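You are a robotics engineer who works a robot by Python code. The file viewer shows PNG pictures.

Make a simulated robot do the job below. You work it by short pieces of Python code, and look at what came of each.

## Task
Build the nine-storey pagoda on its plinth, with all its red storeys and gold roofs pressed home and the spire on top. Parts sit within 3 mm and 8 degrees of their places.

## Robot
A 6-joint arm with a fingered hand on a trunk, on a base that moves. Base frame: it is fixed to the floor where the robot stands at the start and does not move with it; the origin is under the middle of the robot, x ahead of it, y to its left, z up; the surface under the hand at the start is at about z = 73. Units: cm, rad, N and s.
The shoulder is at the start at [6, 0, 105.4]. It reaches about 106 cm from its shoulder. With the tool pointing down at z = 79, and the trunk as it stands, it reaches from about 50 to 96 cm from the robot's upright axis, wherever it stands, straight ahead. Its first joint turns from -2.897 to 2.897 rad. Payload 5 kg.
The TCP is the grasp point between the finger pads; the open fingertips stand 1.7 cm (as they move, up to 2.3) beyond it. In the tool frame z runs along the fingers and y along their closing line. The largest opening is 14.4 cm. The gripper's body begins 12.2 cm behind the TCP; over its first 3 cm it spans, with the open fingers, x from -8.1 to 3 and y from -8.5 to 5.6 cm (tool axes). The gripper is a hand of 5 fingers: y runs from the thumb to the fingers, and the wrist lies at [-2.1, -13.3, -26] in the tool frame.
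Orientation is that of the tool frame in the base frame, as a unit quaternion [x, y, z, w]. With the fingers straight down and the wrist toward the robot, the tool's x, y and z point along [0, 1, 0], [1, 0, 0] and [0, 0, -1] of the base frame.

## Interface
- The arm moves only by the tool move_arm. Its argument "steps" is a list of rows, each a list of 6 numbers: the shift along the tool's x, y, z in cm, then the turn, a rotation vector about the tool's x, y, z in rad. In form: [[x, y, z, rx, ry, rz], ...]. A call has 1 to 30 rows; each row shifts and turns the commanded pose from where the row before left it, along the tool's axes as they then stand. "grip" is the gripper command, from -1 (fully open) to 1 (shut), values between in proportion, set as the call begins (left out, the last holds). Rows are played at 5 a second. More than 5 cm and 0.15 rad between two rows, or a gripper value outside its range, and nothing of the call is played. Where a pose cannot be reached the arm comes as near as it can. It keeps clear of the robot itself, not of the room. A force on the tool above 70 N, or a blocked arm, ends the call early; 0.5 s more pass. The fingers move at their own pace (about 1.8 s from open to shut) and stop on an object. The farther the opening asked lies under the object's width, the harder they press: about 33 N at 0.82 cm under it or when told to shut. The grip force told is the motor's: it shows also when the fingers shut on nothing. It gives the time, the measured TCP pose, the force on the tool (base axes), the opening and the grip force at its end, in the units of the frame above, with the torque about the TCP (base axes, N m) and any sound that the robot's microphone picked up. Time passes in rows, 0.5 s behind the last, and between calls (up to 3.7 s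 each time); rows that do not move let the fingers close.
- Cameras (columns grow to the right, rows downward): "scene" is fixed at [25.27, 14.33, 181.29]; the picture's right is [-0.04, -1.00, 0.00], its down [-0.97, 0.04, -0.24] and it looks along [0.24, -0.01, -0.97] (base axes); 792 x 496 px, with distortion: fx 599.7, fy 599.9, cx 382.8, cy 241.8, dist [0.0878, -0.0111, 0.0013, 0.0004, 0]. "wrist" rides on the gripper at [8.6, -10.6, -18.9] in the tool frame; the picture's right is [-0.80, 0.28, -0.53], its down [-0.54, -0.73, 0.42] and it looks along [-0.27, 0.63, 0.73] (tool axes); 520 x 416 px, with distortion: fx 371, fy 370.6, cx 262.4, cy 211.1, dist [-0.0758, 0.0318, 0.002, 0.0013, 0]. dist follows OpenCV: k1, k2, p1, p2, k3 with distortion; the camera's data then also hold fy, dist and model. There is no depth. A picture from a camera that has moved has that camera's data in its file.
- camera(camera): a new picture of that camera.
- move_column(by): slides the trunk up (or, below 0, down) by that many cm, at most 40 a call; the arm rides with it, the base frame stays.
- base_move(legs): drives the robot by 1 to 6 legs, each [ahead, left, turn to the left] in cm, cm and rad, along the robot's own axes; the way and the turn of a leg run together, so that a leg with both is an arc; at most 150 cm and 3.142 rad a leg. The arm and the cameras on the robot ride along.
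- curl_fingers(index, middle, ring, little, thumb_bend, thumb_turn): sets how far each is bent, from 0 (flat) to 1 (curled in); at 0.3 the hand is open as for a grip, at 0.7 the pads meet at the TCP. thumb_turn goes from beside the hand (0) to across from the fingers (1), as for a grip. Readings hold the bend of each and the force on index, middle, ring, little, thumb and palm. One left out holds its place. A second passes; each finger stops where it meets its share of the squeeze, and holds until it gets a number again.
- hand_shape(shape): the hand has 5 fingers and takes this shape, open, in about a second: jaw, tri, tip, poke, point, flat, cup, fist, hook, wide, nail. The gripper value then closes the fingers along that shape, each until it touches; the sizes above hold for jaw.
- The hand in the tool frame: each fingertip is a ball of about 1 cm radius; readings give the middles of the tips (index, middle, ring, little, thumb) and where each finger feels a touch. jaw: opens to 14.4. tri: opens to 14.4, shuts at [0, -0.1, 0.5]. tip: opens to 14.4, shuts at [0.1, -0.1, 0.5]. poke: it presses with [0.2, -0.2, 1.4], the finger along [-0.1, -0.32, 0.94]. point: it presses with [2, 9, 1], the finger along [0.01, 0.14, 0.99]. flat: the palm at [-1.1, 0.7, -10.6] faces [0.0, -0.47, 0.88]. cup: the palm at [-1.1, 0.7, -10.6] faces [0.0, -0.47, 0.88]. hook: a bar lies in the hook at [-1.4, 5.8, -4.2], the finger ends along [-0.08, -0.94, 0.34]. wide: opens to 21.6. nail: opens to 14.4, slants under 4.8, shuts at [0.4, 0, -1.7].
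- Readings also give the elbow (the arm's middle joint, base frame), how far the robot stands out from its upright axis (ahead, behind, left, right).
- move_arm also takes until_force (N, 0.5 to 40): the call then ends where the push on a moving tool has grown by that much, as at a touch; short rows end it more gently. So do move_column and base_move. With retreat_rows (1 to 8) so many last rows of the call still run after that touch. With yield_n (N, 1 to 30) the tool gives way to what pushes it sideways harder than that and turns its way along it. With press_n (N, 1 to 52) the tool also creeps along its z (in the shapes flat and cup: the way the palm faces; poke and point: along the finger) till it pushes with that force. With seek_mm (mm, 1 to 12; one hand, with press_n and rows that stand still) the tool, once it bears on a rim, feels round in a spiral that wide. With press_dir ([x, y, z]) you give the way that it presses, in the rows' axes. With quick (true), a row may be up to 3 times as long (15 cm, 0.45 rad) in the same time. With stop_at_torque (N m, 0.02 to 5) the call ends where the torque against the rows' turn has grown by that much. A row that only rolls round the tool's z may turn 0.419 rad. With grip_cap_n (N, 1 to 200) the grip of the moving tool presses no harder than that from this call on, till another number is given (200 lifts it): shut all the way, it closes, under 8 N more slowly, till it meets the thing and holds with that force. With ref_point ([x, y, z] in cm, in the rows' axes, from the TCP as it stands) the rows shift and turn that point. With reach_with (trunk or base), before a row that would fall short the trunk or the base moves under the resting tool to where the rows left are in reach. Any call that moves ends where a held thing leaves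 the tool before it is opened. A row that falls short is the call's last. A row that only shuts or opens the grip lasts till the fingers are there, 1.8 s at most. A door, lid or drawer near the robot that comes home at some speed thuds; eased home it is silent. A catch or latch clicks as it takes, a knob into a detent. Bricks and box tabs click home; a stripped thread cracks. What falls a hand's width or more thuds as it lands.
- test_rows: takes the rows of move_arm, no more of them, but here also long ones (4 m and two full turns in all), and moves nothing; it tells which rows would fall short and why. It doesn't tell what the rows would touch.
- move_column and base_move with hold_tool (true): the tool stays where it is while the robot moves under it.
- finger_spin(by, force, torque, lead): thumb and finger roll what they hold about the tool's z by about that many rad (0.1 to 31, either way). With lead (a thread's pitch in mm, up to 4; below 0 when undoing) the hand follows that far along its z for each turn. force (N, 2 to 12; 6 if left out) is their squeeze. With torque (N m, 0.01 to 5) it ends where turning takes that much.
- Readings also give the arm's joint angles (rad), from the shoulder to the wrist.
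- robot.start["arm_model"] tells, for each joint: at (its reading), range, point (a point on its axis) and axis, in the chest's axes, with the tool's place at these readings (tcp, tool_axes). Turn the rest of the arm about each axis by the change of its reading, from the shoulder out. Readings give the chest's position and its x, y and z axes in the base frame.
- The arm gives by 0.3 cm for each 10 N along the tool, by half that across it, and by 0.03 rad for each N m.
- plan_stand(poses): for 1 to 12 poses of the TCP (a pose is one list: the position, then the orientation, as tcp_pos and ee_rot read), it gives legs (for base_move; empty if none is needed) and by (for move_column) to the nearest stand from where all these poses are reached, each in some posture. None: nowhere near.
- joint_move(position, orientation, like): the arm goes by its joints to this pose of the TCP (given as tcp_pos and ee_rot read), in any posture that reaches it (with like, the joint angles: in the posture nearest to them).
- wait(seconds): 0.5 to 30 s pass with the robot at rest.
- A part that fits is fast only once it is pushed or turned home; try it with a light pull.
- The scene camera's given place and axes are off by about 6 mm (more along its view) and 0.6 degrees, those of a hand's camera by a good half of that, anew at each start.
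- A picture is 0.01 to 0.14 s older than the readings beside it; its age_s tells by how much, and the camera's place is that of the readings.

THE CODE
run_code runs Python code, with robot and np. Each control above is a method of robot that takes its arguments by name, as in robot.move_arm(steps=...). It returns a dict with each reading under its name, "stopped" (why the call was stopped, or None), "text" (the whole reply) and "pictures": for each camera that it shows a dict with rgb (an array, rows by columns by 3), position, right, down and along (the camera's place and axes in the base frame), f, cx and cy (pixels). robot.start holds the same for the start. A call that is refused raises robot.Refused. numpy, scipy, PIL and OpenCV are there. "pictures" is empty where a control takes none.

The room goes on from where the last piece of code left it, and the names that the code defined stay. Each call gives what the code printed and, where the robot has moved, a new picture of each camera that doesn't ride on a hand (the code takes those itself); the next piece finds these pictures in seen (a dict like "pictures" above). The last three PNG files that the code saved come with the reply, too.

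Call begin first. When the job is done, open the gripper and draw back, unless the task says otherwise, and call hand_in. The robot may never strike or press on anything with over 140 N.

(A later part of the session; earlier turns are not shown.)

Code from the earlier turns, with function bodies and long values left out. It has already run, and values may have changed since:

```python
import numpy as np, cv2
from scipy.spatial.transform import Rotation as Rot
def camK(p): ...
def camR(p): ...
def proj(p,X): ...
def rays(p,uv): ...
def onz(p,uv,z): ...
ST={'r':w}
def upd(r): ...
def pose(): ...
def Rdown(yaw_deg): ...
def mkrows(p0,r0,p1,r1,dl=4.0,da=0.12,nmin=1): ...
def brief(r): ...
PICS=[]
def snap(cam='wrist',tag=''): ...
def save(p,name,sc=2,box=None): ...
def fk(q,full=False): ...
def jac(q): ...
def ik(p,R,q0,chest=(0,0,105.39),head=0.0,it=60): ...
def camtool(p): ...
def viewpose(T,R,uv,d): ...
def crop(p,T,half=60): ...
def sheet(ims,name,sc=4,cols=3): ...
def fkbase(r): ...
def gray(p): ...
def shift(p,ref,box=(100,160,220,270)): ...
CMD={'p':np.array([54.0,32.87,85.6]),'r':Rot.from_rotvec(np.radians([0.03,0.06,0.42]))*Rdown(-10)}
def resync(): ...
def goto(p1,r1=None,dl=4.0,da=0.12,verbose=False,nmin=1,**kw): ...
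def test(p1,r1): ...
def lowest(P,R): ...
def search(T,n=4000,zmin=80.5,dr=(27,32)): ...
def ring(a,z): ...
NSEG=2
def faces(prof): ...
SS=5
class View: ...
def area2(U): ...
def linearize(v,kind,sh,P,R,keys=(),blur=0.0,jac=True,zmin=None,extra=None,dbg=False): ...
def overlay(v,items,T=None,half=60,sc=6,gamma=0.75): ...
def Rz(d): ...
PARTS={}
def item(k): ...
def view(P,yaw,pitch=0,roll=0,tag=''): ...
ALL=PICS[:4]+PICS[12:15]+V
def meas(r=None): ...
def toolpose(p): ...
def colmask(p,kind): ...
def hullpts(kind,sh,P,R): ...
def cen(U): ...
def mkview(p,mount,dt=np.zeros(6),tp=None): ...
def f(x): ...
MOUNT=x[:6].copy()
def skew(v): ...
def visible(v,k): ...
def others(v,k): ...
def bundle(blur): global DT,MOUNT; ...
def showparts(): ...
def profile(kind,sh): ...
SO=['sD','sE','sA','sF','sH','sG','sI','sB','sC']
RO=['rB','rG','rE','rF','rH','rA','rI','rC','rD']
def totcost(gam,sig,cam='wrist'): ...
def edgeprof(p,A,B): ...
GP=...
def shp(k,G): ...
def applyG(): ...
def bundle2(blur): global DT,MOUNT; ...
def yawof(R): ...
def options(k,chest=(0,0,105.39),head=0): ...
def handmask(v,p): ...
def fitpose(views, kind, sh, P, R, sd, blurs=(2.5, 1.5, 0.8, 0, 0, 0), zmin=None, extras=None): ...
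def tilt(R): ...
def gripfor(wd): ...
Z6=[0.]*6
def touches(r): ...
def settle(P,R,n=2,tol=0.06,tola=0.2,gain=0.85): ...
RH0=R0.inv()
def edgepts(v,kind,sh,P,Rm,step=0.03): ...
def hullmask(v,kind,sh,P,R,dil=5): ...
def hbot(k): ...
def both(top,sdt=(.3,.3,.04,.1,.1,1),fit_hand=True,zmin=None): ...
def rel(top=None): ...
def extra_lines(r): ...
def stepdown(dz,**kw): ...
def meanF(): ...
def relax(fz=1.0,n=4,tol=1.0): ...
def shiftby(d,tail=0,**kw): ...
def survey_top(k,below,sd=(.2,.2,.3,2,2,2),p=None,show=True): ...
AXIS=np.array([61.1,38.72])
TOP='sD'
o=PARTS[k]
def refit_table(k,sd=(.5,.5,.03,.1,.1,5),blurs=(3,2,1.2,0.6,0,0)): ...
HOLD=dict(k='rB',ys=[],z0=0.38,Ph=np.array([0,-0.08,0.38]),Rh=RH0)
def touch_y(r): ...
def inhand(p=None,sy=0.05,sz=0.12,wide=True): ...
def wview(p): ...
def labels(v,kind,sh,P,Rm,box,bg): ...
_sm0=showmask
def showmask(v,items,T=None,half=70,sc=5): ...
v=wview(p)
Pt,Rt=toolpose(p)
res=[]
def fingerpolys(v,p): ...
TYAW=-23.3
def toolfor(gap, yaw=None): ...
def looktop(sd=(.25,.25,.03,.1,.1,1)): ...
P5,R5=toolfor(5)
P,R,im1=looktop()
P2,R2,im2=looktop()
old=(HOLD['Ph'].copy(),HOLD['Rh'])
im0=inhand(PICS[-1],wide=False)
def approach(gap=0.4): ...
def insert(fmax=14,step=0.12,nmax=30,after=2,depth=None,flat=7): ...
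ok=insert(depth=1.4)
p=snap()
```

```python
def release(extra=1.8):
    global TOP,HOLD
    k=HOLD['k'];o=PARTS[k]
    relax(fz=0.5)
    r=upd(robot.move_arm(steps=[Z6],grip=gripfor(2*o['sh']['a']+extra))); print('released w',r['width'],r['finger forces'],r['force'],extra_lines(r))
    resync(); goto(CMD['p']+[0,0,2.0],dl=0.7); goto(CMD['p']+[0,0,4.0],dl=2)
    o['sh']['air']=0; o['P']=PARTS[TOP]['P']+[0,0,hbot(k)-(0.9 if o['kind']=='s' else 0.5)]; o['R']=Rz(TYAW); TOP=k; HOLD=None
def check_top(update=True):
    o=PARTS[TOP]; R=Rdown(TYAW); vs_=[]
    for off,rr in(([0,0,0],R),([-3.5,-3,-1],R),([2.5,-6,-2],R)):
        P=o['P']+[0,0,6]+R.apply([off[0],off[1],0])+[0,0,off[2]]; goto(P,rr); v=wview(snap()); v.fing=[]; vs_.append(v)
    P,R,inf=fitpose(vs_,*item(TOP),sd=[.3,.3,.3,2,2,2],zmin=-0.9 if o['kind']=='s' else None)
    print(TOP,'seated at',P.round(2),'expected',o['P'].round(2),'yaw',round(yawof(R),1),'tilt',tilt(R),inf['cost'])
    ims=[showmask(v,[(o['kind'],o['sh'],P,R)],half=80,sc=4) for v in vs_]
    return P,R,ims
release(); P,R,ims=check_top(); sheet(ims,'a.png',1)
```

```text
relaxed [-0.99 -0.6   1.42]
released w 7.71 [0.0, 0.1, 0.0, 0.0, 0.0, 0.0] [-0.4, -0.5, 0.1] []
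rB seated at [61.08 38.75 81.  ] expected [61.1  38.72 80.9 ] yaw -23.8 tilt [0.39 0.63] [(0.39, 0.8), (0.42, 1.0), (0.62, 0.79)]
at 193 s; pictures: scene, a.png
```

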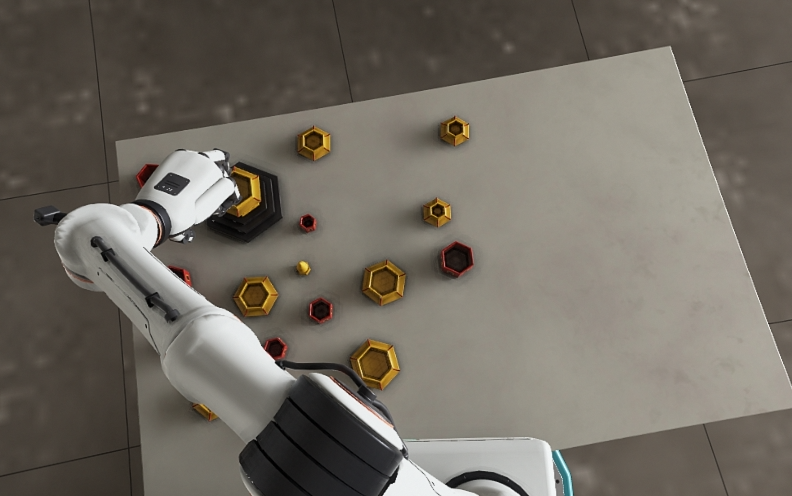

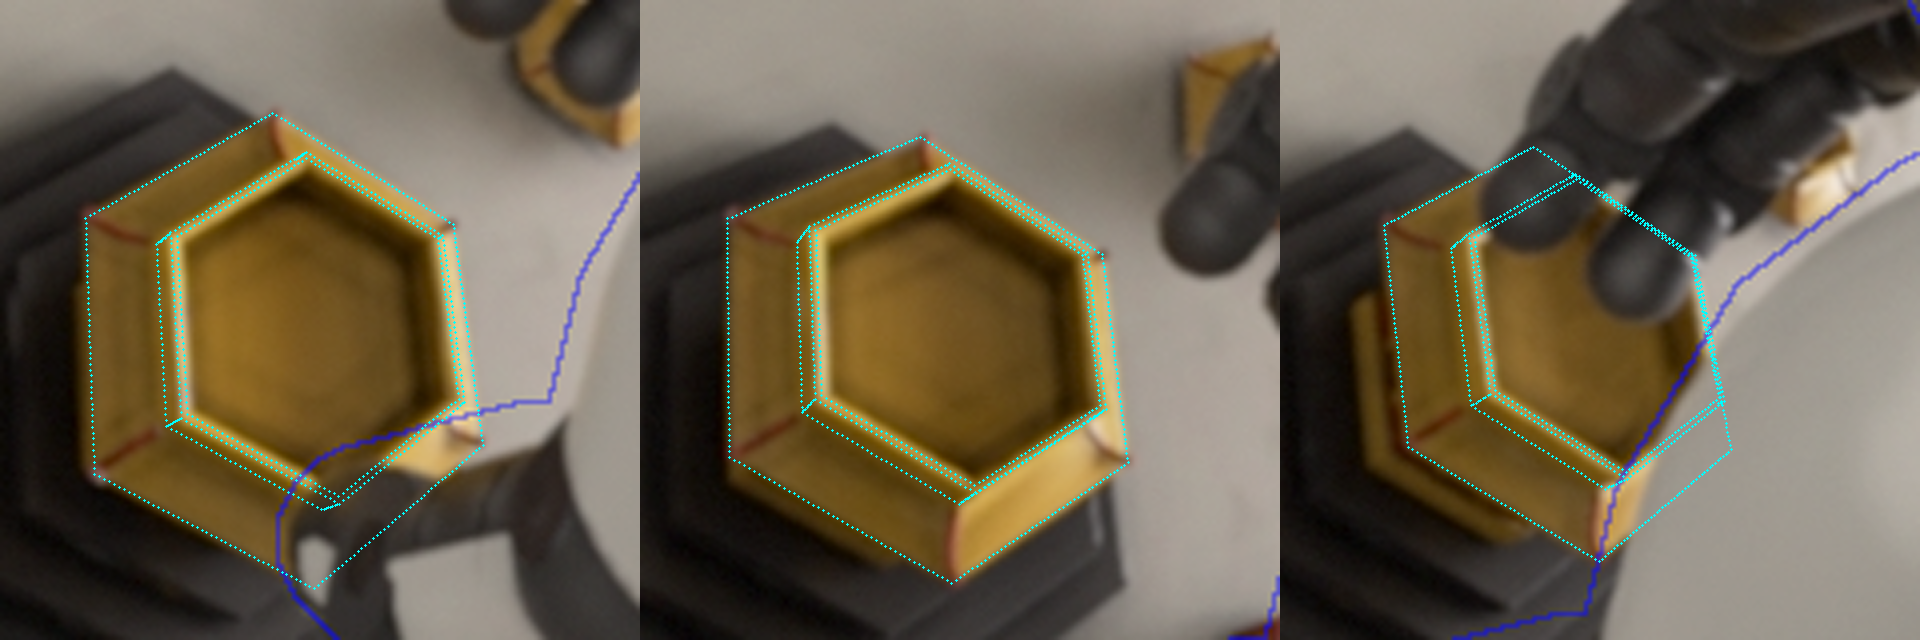

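```python
PARTS['rB']['P'][2]=80.95
def handsph(wd):
    h=wd/2
    S=[(1.2,h+1,.55,1.05),(-1.2,h+1,.55,1.05),(0,-h-1.1,.4,1.2),(1.4,h+2.4,-3,1.4),(-1.2,h+2.4,-3,1.4),(1.6,max(4.5,h+2),-6.5,1.5),(-1.2,max(4.5,h+2),-6.5,1.5),
       (1.5,3.7,-10.5,2.2),(-1.5,3.7,-10.5,2.2),(-4,3.7,-10.5,2.2),(-6.3,3,-11,2.1),(-4,3,-6,1.8),(-6.4,2.5,-7.3,1.8),(-4.4,-0.5,-7.5,2),
       (-2.3,0,-13.5,5.6),(-2.2,-5,-18,5),(-2.1,-9.5,-22,4.6),(-2.1,-13.3,-26,5),(0.5,-h-2,-3,1.6),(0.8,-h-2.5,-6,2),(1,-6,-9.5,3),(8.9,-11.2,-20,3.2),(4.5,-11,-22,2.5)]
    return np.array(S,float)
def armsph(q,chest):
    _,_,ax,pt=fk(q,True); pt=pt+chest; S=[]
    for A,B,r_ in[(pt[5],pt[4],5.5),(pt[4],pt[2],6.5),(pt[2],pt[1],7)]:
        for t in np.linspace(0,1,7): S.append(np.r_[A*(1-t)+B*t,r_])
    return np.array(S)
def towerclear(S,ztop,rad=None):
    d=np.hypot(S[:,0]-AXIS[0],S[:,1]-AXIS[1]); rr=np.interp(S[:,2],[77,80,110],[7.8,4.8,2.9])
    dz=np.maximum(S[:,2]-ztop,0); return np.hypot(np.maximum(d-rr,0),dz)-S[:,3]
def allsph(P,R,q,wd,chest):
    H=handsph(wd); return np.r_[np.c_[P+R.apply(H[:,:3]),H[:,3]],armsph(q,chest)]
ORDER=[x for pr in zip(SO,RO) for x in pr]
ZT={};z=77.12
for k in ORDER: ZT[k]=z; z+=hbot(k)-(0.9 if k[0]=='s' else 0.5)
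print('final top',z)
chest=np.array([0,0,105.39])
for k in ORDER[2:]:
    o=PARTS[k];out=[]
    for y,rl,_,j5 in options(k):
        rad=y-rl; q0=[-np.radians(rad),0.2,0,2.0,-1.2,0.9,1.7] if rl<0 else [-np.radians(rad),0.2,0,2.0,0.7,0.9,-2];c=[]
        for dz in(0,5,10,20):
            P=o['P']+[0,0,dz];q0,e,sv=ik(P,Rdown(y),q0);c.append(towerclear(allsph(P,Rdown(y),q0,2*o['sh']['a']+2,chest),ZT[k]).min())
        out.append('%6.1f(rel %d j5 %.2f) clr %.1f'%(y,rl,j5,min(c)))
    print(k,round(ZT[k],1),' | '.join(out))
```

```text
final top 107.90612303851117
sE 80.9  -86.8(rel -86 j5 1.05) clr 25.1 |  -26.8(rel -26 j5 0.45) clr 28.7 |   33.2(rel 34 j5 0.55) clr 27.8 |   93.2(rel 94 j5 1.16) clr 27.3
rG 83.1  -75.7(rel -102 j5 1.09) clr 22.8 |  104.3(rel 78 j5 0.89) clr 25.4
sA 84.6   -5.5(rel -46 j5 0.95) clr 5.1 |   54.5(rel 14 j5 0.46) clr 3.6
rE 86.7  -39.4(rel -55 j5 0.75) clr 17.1 |   80.6(rel 65 j5 0.83) clr 16.2
sF 88.2  -16.8(rel -64 j5 1.01) clr 5.6 |   43.2(rel -4 j5 0.09) clr 5.8 |  103.2(rel 56 j5 0.83) clr 5.5
rF 90.2  -58.0(rel -98 j5 1.30) clr 6.8 |    2.0(rel -38 j5 0.58) clr 4.1 |   62.0(rel 22 j5 0.35) clr 4.8 |  122.0(rel 82 j5 1.06) clr 6.0
sH 91.7   -1.1(rel -55 j5 0.83) clr 14.6 |   58.9(rel 5 j5 0.14) clr 14.6 |  118.9(rel 65 j5 0.88) clr 11.0
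rH 93.6  -38.8(rel -97 j5 1.25) clr 21.8 |   21.2(rel -37 j5 0.60) clr 21.7 |   81.2(rel 23 j5 0.38) clr 22.4 |  141.2(rel 83 j5 1.00) clr 14.9
sG 95.1  -33.3(rel -65 j5 0.87) clr 14.2 |   86.7(rel 55 j5 0.72) clr 12.2
rA 96.9  -90.0(rel -109 j5 1.97) clr -0.6 |  -30.0(rel -49 j5 0.81) clr -0.8 |   30.0(rel 11 j5 0.22) clr 4.2 |   90.0(rel 71 j5 1.22) clr 4.6
sI 98.4  -47.3(rel -91 j5 1.14) clr 16.6 |   12.7(rel -31 j5 0.55) clr 15.5 |   72.7(rel 29 j5 0.46) clr 14.7 |  132.7(rel 89 j5 1.05) clr 12.7
rI 100.2  -60.9(rel -113 j5 1.23) clr 28.2 |  119.1(rel 67 j5 0.79) clr 25.8
sB 101.7  -31.9(rel -73 j5 1.28) clr -0.1 |   28.1(rel -13 j5 0.28) clr 0.3 |   88.1(rel 47 j5 0.80) clr -6.5
rC 103.3  -94.2(rel -93 j5 1.47) clr 18.8 |  -34.2(rel -33 j5 0.49) clr 21.1 |   25.8(rel 27 j5 0.47) clr 30.1 |   85.8(rel 87 j5 1.49) clr 29.2
sC 104.8  -40.0(rel -65 j5 0.93) clr 0.8 |   20.0(rel -5 j5 0.16) clr 1.1 |   80.0(rel 55 j5 0.77) clr 0.3 |  140.0(rel 115 j5 1.58) clr -0.5
rD 106.4  -90.2(rel -93 j5 1.20) clr 13.3 |  -30.2(rel -33 j5 0.47) clr 17.1 |   29.8(rel 27 j5 0.44) clr 24.4 |   89.8(rel 87 j5 1.18) clr 23.2
at 193 s; pictures: none, as the robot has not moved
```

```python
src3=r'''
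def towertop(): return PARTS[TOP]['P'][2]
def pathclear(P1,R1,wd=None,held=0):
    P0,R0_=CMD['p'],CMD['r']; q=np.array(ST['r']['joint angles']); chest=np.array(ST['r']['chest position']); head=ST['r']['robot x, y, heading'][2]
    wd=ST['r']['width'] if wd is None else wd
    rv=(R0_.inv()*R1).as_rotvec(); n=int(max(2,np.linalg.norm(P1-P0)/1.5,np.linalg.norm(rv)/0.05)); c=99;j5=9;em=0
    for t in np.linspace(0,1,n+1)[1:]:
        P=P0+(P1-P0)*t;R=R0_*Rot.from_rotvec(rv*t); q,e,sv=ik(P,R,q,chest,head); em=max(em,e); j5=min(j5,abs(q[5]))
        S=allsph(P,R,q,wd,chest)
        if held: S=np.r_[S,[np.r_[P+[0,0,-0.5],held]]]
        c=min(c,towerclear(S,towertop()).min())
    return c,j5,em
def safego(P,R,minclr=1.5,**kw):
    P=np.array(P,float); held=0 if HOLD is None else 3.2
    c,j5,em=pathclear(P,R,held=held); t=test(P,R)
    if c<minclr or j5<0.3 or not t.startswith('every row'):
        raise RuntimeError('path to %s: clearance %.1f j5 %.2f ikerr %.3f %s'%(P.round(1),c,j5,em,t[:400]))
    r=goto(P,R,**kw)
    if r['stopped']: raise RuntimeError('stopped')
    return r
def transit(P,R,z=None,via=(),**kw):
    P=np.array(P,float)
    z=z or max(towertop()+8.5,88,P[2])
    if CMD['p'][2]<z-0.3: safego(np.r_[CMD['p'][:2],z],CMD['r'],minclr=0.3,**kw)
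    for xy,yaw in via: safego(np.r_[xy,z],Rdown(yaw),**kw)
    safego(np.r_[P[:2],z],R,**kw)
    if z>P[2]+0.01: safego(P,R,**kw)
def nearyaw(k,want): y=yawof(PARTS[k]['R']); return y+60*np.round((want-y)/60)
def others(v,k):
    m=np.zeros(v.img.shape[:2],np.uint8)
    for j,o in PARTS.items():
        c0=(o['P']-v.pos)@v.R.T
        if j==k or c0[2]<8 or np.abs(c0[:2]/c0[2]).max()>1.1: continue
        X=np.concatenate([ring(a,z)[:6] for a,z,_ in profile(o['kind'],o['sh'])[0]])@o['R'].as_matrix().T+o['P']
        cv2.fillConvexPoly(m,cv2.convexHull(v.proj(X).astype(np.int32)),1)
    return cv2.dilate(m,np.ones((5,5),np.uint8))==0
def refit_table(k,sd=(.4,.4,.03,.1,.1,4),blurs=(2,1.2,0.6,0,0),w=0.7):
    o=PARTS[k];p=snap();v=wview(p);ex=others(v,k);fm=np.zeros(ex.shape,np.uint8)
    for F in v.fing: cv2.fillConvexPoly(fm,F.round().astype(np.int32),1)
    ex&=cv2.dilate(fm,np.ones((5,5),np.uint8))==0; v.fing=[]
    P,R,inf=fitpose(v,*item(k),sd=list(sd),blurs=blurs,extras=[ex]);print(k,'table',P.round(2),round(yawof(R),1),inf['cost'],'moved',inf['d'])
    if np.hypot(*inf['d'][:2])>0.2: w=1
    o['P'][:2]+=w*(P[:2]-o['P'][:2]);o['R']=Rz(yawof(R))
    return showmask(v,[item(k)],half=80,sc=4)
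def hover(k,want,shape,via=(),z=None):
    o=PARTS[k]; RG=Rdown(nearyaw(k,want))
    transit(o['P']+[0,0,8],RG,via=via,z=z)
    if ST['r']['shape']!=shape: upd(robot.hand_shape(shape=shape))
    upd(robot.move_arm(steps=[Z6],grip=gripfor(2*o['sh']['a']+(1.6 if o['kind']=='s' else 0.7))))
    goto(o['P']+[0,0,5],RG)
    return refit_table(k)
def grasp(k,want,cap=None,dz=None,yoff=0.05):
    global HOLD
    o=PARTS[k]; RG=Rdown(nearyaw(k,want))
    if dz is None: dz=0.5-min(1.1,o['sh']['h']-1.8) if o['kind']=='s' else 0.36
    cap=cap or (20 if o['kind']=='s' else 8)
    G=o['P']+[0,0,dz]+RG.apply([0,yoff,0])
    goto(G+[0,0,1.9-dz],RG,dl=1.2); e=meas()[0]-CMD['p']
    r=goto(G-e*0.6,RG,dl=0.5,until_force=4)
    if r['stopped']: raise RuntimeError('touched on the way down '+r['text'])
    for i in range(2):
        e=meas()[0]-G
        if np.abs(e).max()>0.08: shiftby(-0.75*e)
    Pm,Rm=meas(); print('at grasp',(Pm-G).round(2),ST['r']['finger forces'])
    upd(robot.move_arm(steps=[Z6],grip=1,grip_cap_n=cap)); r=upd(robot.move_arm(steps=[Z6]*4))
    Pm,Rm=meas(); Ph=Rm.inv().apply(o['P']-Pm)
    print('closed',Ph.round(2),r.get('mean force'),r['finger forces'],r.get('touch'),r['width'])
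    HOLD=dict(k=k,ys=[],z0=Ph[2],Ph=Ph,Rh=RH0)
    if r['finger forces'][4]<2: raise RuntimeError('no grip')
    goto(CMD['p']+[0,0,1.0],dl=0.35); r=goto(CMD['p']+[0,0,4],dl=1.2)
    print('lifted',r['finger forces'],r.get('touch'),r['width'],extra_lines(r))
    if o['kind']=='s': o['sh']['air']=1
    return inhand()
def setdown(xy,yaw):
    global HOLD
    k=HOLD['k'];o=PARTS[k]; R=Rz(yaw)*HOLD['Rh'].inv(); Pp=np.r_[xy,GP['zt']+hbot(k)]; P=Pp-R.apply(HOLD['Ph'])
    transit(P+[0,0,5],R,dl=3,da=0.09); im=inhand(wide=False)
    R=Rz(yaw)*HOLD['Rh'].inv();P=Pp-R.apply(HOLD['Ph'])
    goto(P+[0,0,0.5],R,dl=1.2)
    r=upd(robot.move_arm(steps=[[0,0,0.1,0,0,0]]*12,until_force=2.5)); resync(); Pm,Rm=meas()
    print('set down',(Pm-P).round(2),r['force'],r['stopped'])
    upd(robot.move_arm(steps=[Z6],grip=gripfor(2*o['sh']['a']+1.6))); 
    o['P']=np.r_[(Pm+Rm.apply(HOLD['Ph']))[:2],Pp[2]];o['R']=Rz(yaw);o['sh']['air']=0;HOLD=None
    goto(CMD['p']+[0,0,2],dl=0.7);goto(o['P']+[0,0,5],Rdown(yaw))
    return [im,refit_table(k,w=1)]
'''
open('fit3.py','w').write(src3); exec(src3)
im1=hover('sB',-32,'tri'); im2=grasp('sB',-32); sheet([im1,im2],'a.png',1)
```

```text
sB table [58.01 50.66 75.59] -31.3 [(0.13, 0.81)] moved [-0.03 -0.05  0.   -0.   -0.    0.56]
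at grasp [ 0.03 -0.    0.07] [0.0, 0.1, 0.0, 0.0, 0.0, 0.0]
closed [-0.01 -0.07 -0.17] [-0.16, 0.25, 0.15] [6.8, 8.2, 0.0, 0.1, 15.2, 0.0] [[0.86, 1.52, 0.54], [-0.8, 1.57, 0.48], None, None, [0.02, -1.47, 0.42]] 2.53
lifted [6.9, 8.2, 0.0, 0.0, 15.1, 0.0] [[0.95, 1.49, 0.49], [-0.75, 1.54, 0.55], None, None, [0.03, -1.48, 0.39]] 2.54 []
inhand [-0.15 -0.04 -0.01] lam 0.13 y0 0.02 rot [-0.7  4.8  0.1] [(0.22, 0.58)]
at 205 s; pictures: scene, a.png
```

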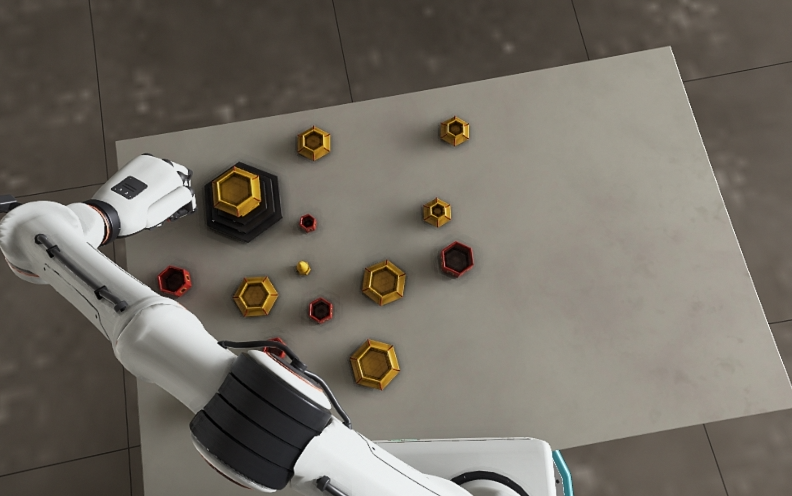

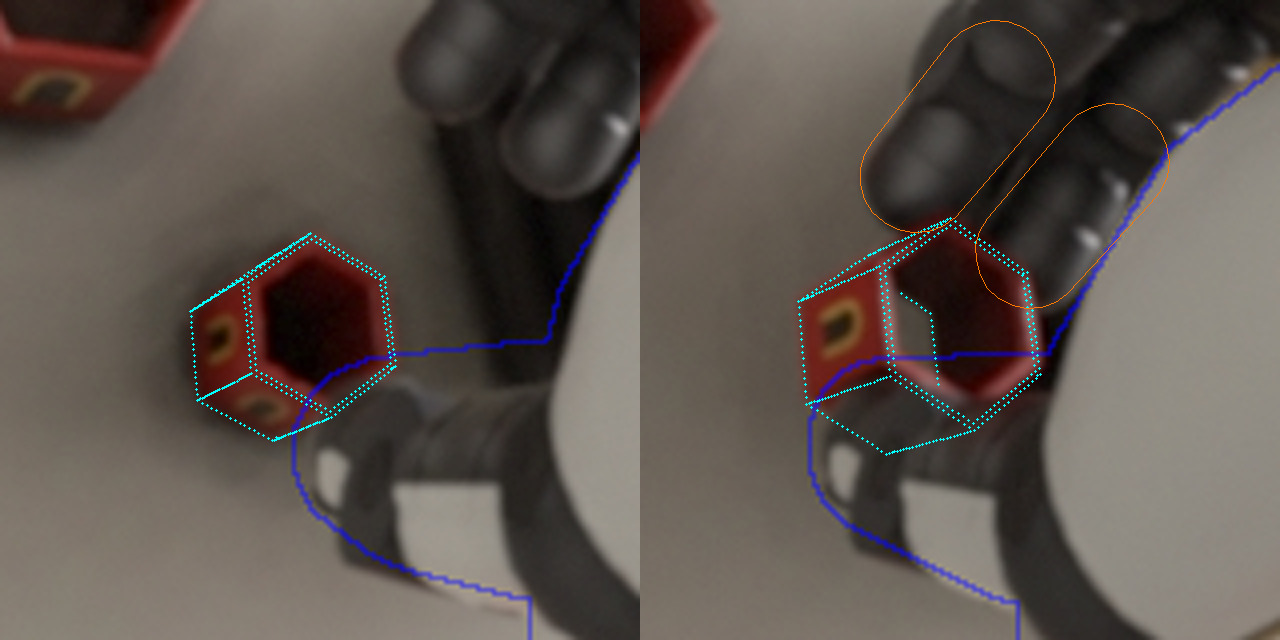

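```python
def handmask(v,p):
    P,R=toolpose(p); tips=np.array(p['r']['fingertips'])
    m=np.zeros((416,520),np.uint8); th=tips[4]; u=v.proj(P+R.apply(th))[0]
    f=np.clip((-th[1]-2.2)/2.0,0,1.3)
    shell=np.array([(556-10*f,640),(562+2*f,590),(585+5*f,530),(630+5*f,475),(700,430),(745,410),(700,330),(700,240),(770,215),(860,235),(1040,335),(1040,832),(950,832),(855,665),(780,690),(640,800),(545,790)])/2
    cv2.fillPoly(m,[shell.round().astype(np.int32)],1)
    poly=u+np.array([(-19,2),(-16,-9),(-9,-16),(0,-18),(10,-18),(24,-14),(50,-17),(50,48),(20,40),(-12,26),(-19,12)])
    cv2.fillPoly(m,[poly.round().astype(np.int32)],1)
    return cv2.dilate(m,np.ones((3,3),np.uint8))==0
sel=[p for p in PICS if p['cam']=='wrist' and p['r']['shape']=='tri']
ims=[]
for p in [sel[-1],sel[-2],sel[3],sel[0],sel[-8],ALL[3]]:
    v=wview(p);P,R=toolpose(p);ims.append(showmask(v,[],T=P+R.apply(p['r']['fingertips'][4])+R.apply([0,1,0]),half=70,sc=4))
sheet(ims,'a.png',1)
```

```text
at 205 s; pictures: a.png
```

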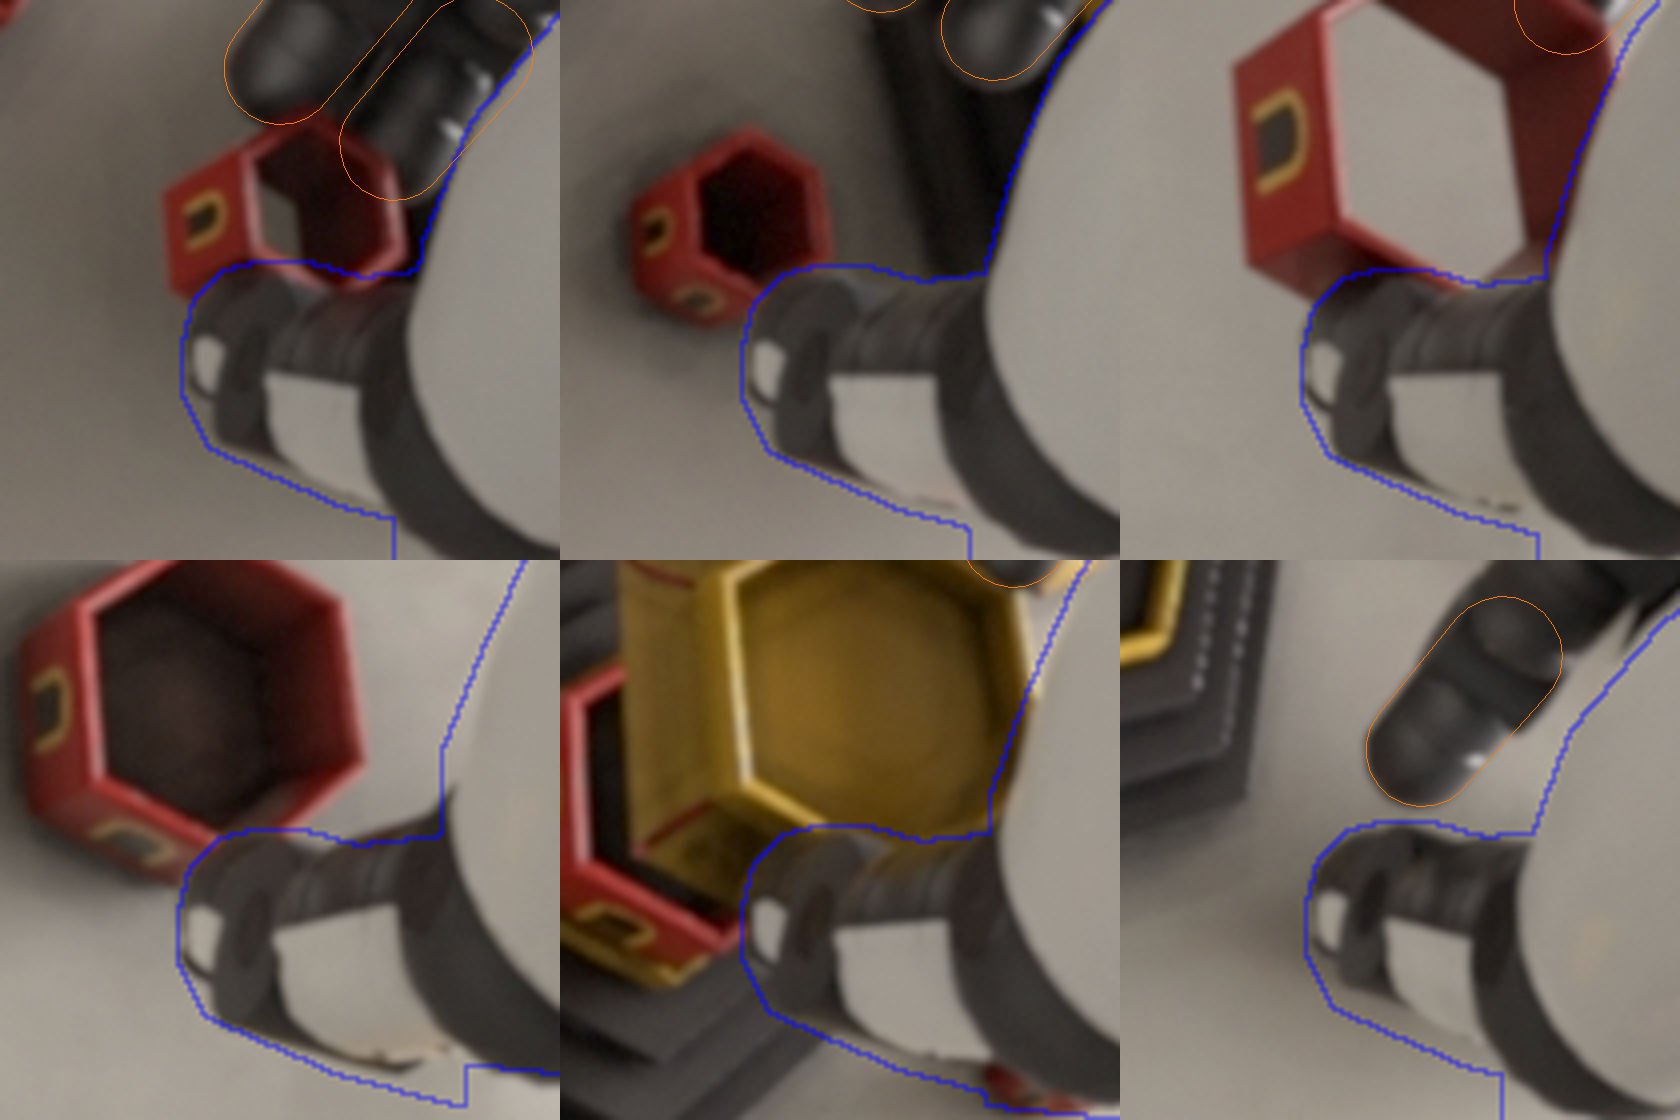

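```python
HOLD['Ph']=np.array([0,0,-0.17]);HOLD['Rh']=RH0
im0=inhand(PICS[-1])
transit([62,-12,84],Rdown(-62),via=[((60,20),-45)],dl=3,da=0.09)
HOLD['Ph']=np.array([0,0,-0.17]);HOLD['Rh']=RH0
im1=inhand(); print(ST['r']['touch'],ST['r']['fingertips'])
sheet([i[150:490,150:490] for i in(im0,im1)],'a.png',2.5)
```

```text
inhand [ 0.04  0.03 -0.16] lam -0.23 y0 0.02 rot [2.3 2.3 1.5] [(0.24, 0.72)]
inhand [ 0.04  0.02 -0.03] lam -0.38 y0 0.03 rot [0.9 1.1 1.2] [(0.14, 0.71)]
[[0.85, 1.55, 0.49], [-0.74, 1.5, 0.48], None, None, [-0.08, -1.44, 0.4]] [[1.25, 2.23, 0.53], [-1.36, 2.1, 0.56], [-3.59, -0.59, -9.28], [-5.15, -0.71, -9.99], [-0.01, -2.28, 0.39]]
at 213 s; pictures: scene, a.png
```

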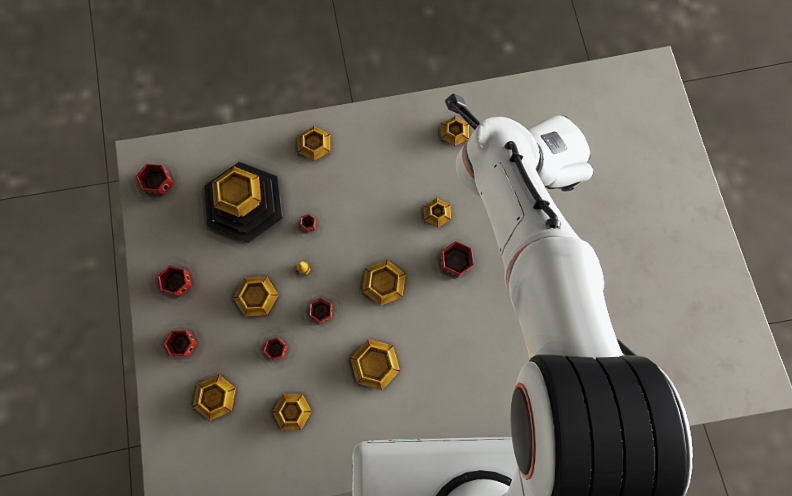

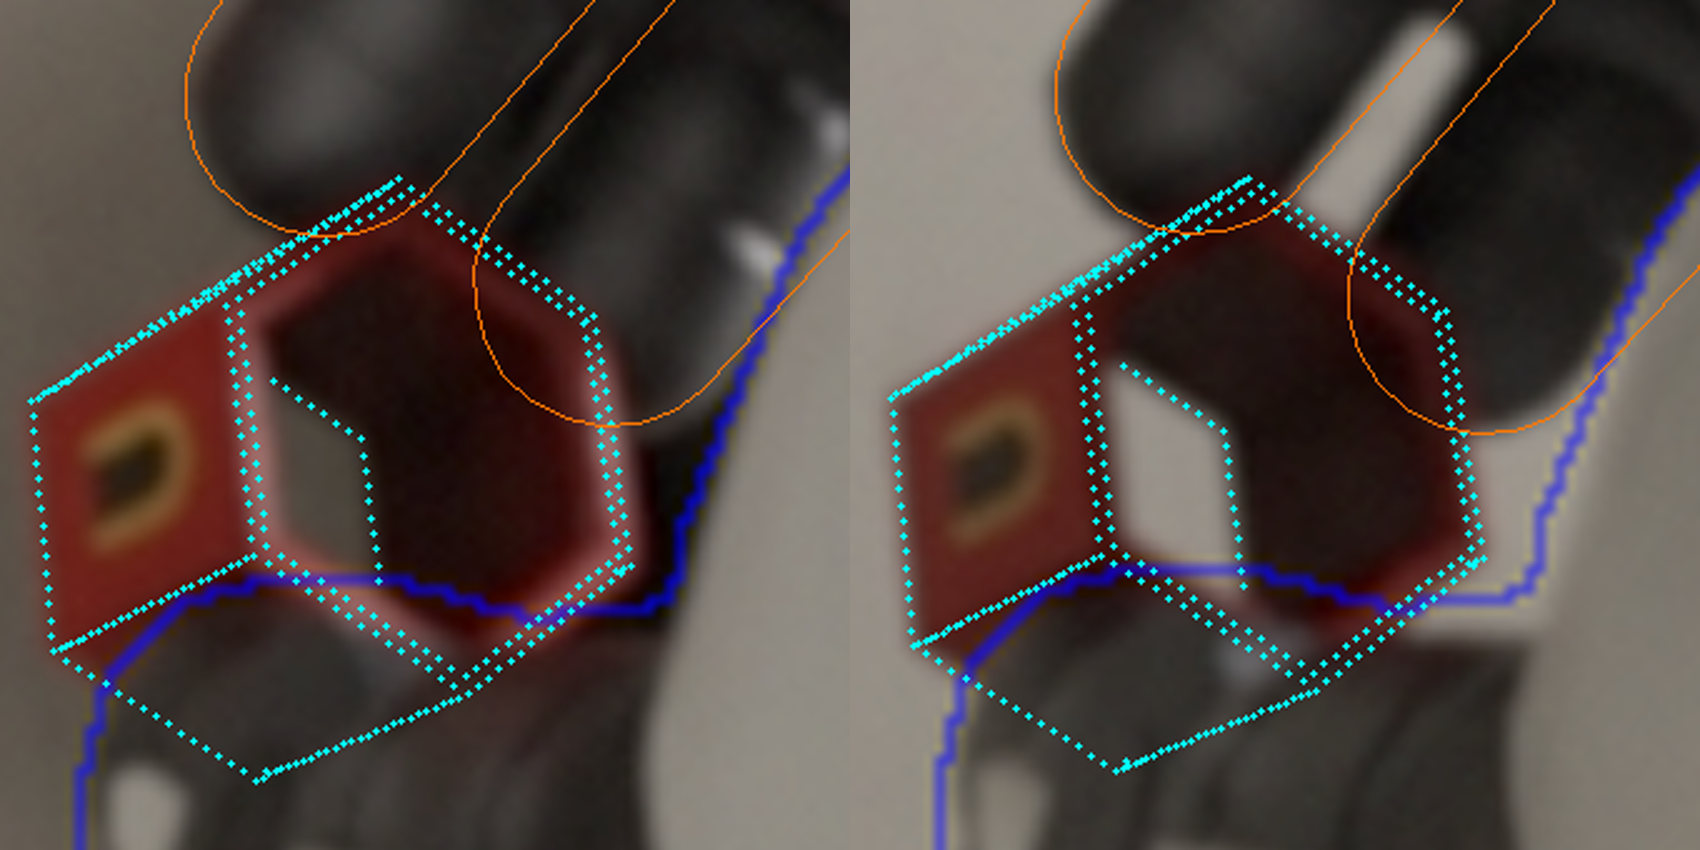

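```python
ims=setdown([62,-12],-62)
ims.append(hover('sC',-40,'tri')); ims.append(grasp('sC',-40))
sheet(ims,'a.png',0.75,4)
```

```text
inhand [ 0.05  0.02 -0.06] lam -0.37 y0 0.02 rot [1.2 1.  0.9] [(0.13, 0.71)]
set down [ 0.14 -0.03 -0.06] [-0.7, 0.5, 1.2] stopped in row 8: the force on the tool changed by as much as was asked; the commanded pose now lies on the row's line, as far along as the tool got
sB table [ 62.24 -12.07  75.58] -59.0 [(0.14, 0.89)] moved [ 0.1  -0.04 -0.   -0.    0.01  3.04]
sC table [56.35 26.75 75.49] 20.2 [(0.23, 0.84)] moved [-0.07  0.05 -0.01  0.   -0.01  0.21]
at grasp [ 0.04 -0.   -0.07] [0.1, 0.0, 0.0, 0.0, 0.1, 0.0]
closed [-0.05 -0.08 -0.13] [0.24, -0.34, 0.7] [11.0, 7.4, 0.1, 0.0, 16.6, 0.0] [[0.92, 1.46, 0.46], [-0.75, 1.3, 0.51], None, None, [-0.01, -1.05, 0.4]] 1.94
lifted [12.1, 7.4, 0.0, 0.1, 16.9, 0.0] [[0.92, 1.51, 0.53], [-0.74, 1.24, 0.64], None, None, [0.07, -1.13, 0.42]] 1.95 []
inhand [ 0.05  0.18 -0.22] lam -0.34 y0 0.12 rot [ 2.9  1.  -2.2] [(0.2, 0.61)]
at 236 s; pictures: scene, a.png
```

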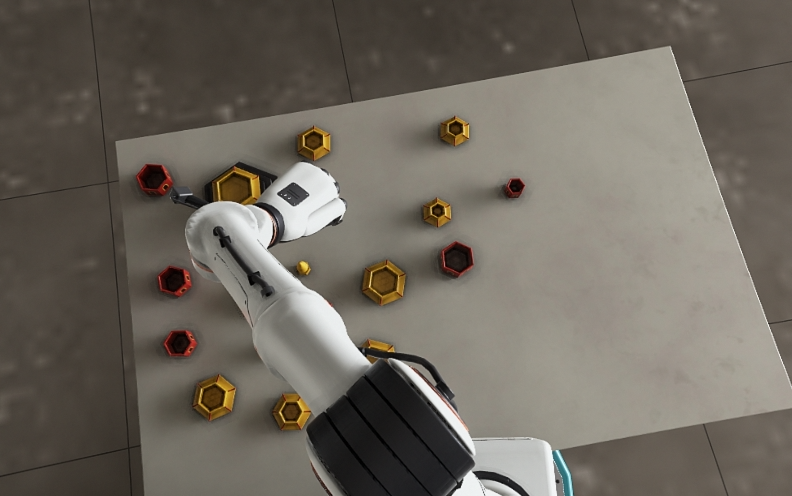

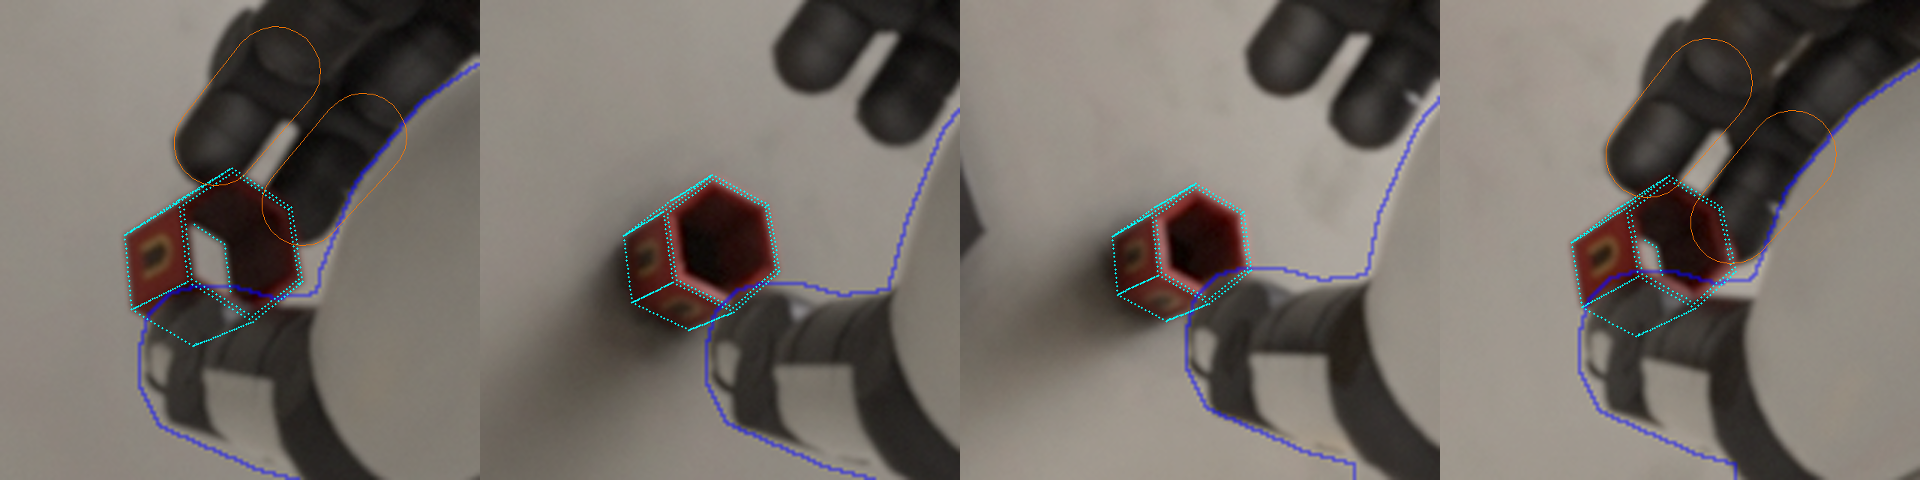

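```python
ims=setdown([54,-21],-70)
ims.append(hover('rA',-30,'tri')); ims.append(grasp('rA',-30))
sheet(ims,'a.png',1,2)
```

```text
inhand [ 0.13  0.17 -0.18] lam -0.38 y0 0.12 rot [ 2.3  2.2 -2.7] [(0.14, 0.7)]
set down [-0.01 -0.01  0.01] [-0.1, 1.0, 0.2] stopped in row 8: the force on the tool changed by as much as was asked; the commanded pose now lies on the row's line, as far along as the tool got
sC table [ 54.17 -20.98  75.49] -64.6 [(0.17, 0.86)] moved [ 0.18  0.02 -0.01  0.01  0.01  5.36]
rA table [72.53 25.69 75.08] 30.3 [(0.4, 0.79)] moved [-0.06  0.01 -0.    0.01  0.02  0.29]
at grasp [ 0.01 -0.03 -0.01] [0.0, 0.1, 0.0, 0.0, 0.0, 0.0]
closed [ 0.01 -0.14  0.46] [-0.1, 0.26, 4.16] [2.0, 7.9, 0.0, 0.0, 9.5, 0.0] [[1.05, 1.76, 0.65], [-1.0, 1.81, 1.09], None, None, [-0.01, -2.62, 0.7]] 3.38
lifted [2.6, 6.0, 0.1, 0.0, 8.2, 0.1] [[1.22, 1.78, 0.59], [-1.1, 1.71, 0.74], None, None, [-0.03, -2.43, 0.57]] 3.39 []
inhand [ 0.06 -0.33  0.51] lam -0.33 y0 -0.34 rot [4.1 0.4 3.2] [(0.39, 0.69)]
at 262 s; pictures: scene, a.png
```

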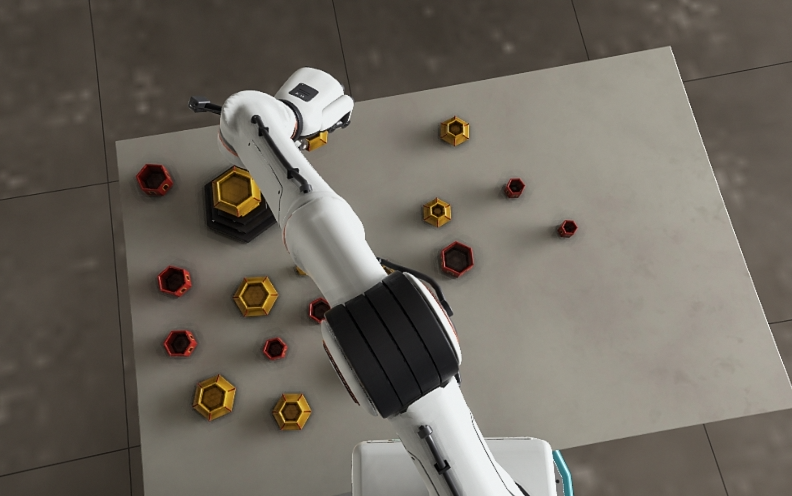

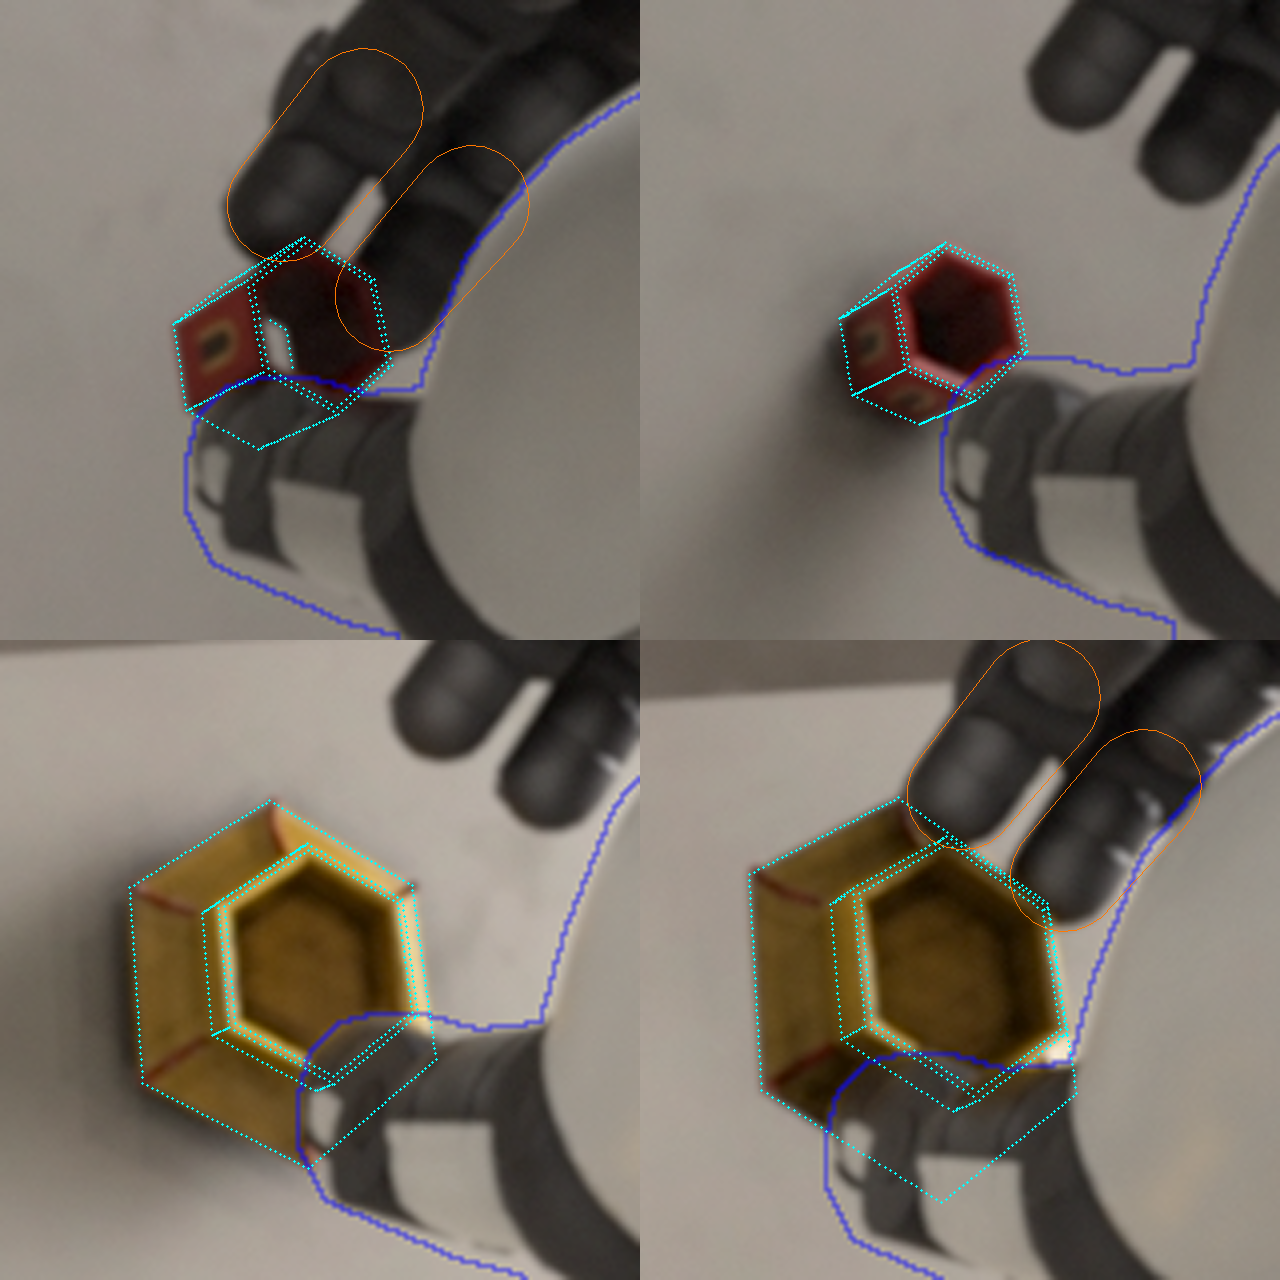

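```python
ims=setdown([69,-23],-68)
ims.append(hover('sE',-87,'tri')); ims.append(grasp('sE',-87))
sheet(ims,'a.png',1,2)
```

```text
inhand [ 0.03 -0.33  0.53] lam -0.17 y0 -0.33 rot [5.  1.4 3.3] [(0.3, 0.69)]
set down [-0.08  0.06 -0.06] [0.2, -0.1, 0.2] stopped in row 8: the force on the tool changed by as much as was asked; the commanded pose now lies on the row's line, as far along as the tool got
rA table [ 68.92 -22.91  75.08] -65.7 [(0.31, 0.82)] moved [ 0.    0.02  0.01 -0.01  0.01  2.26]
sE table [48.81 -0.28 76.11] -26.3 [(0.21, 0.86)] moved [ 0.    0.04 -0.    0.    0.02  0.42]
at grasp [ 0.   -0.06  0.04] [0.0, 0.0, 0.0, 0.1, 0.1, 0.0]
closed [-0.01 -0.11 -0.55] [0.17, 0.22, 0.0] [8.7, 9.5, 0.1, 0.0, 18.2, 0.0] [[1.25, 2.62, 0.58], [-1.32, 2.55, 0.62], None, None, [-0.01, -2.81, 0.39]] 4.72
lifted [8.7, 9.6, 0.0, 0.0, 18.3, 0.1] [[1.25, 2.62, 0.69], [-1.24, 2.61, 0.61], None, None, [-0.02, -2.78, 0.39]] 4.71 []
inhand [-0.02 -0.09 -0.53] lam -0.05 y0 -0.08 rot [0.6 0.5 0.8] [(0.24, 0.67)]
at 289 s; pictures: scene, a.png
```

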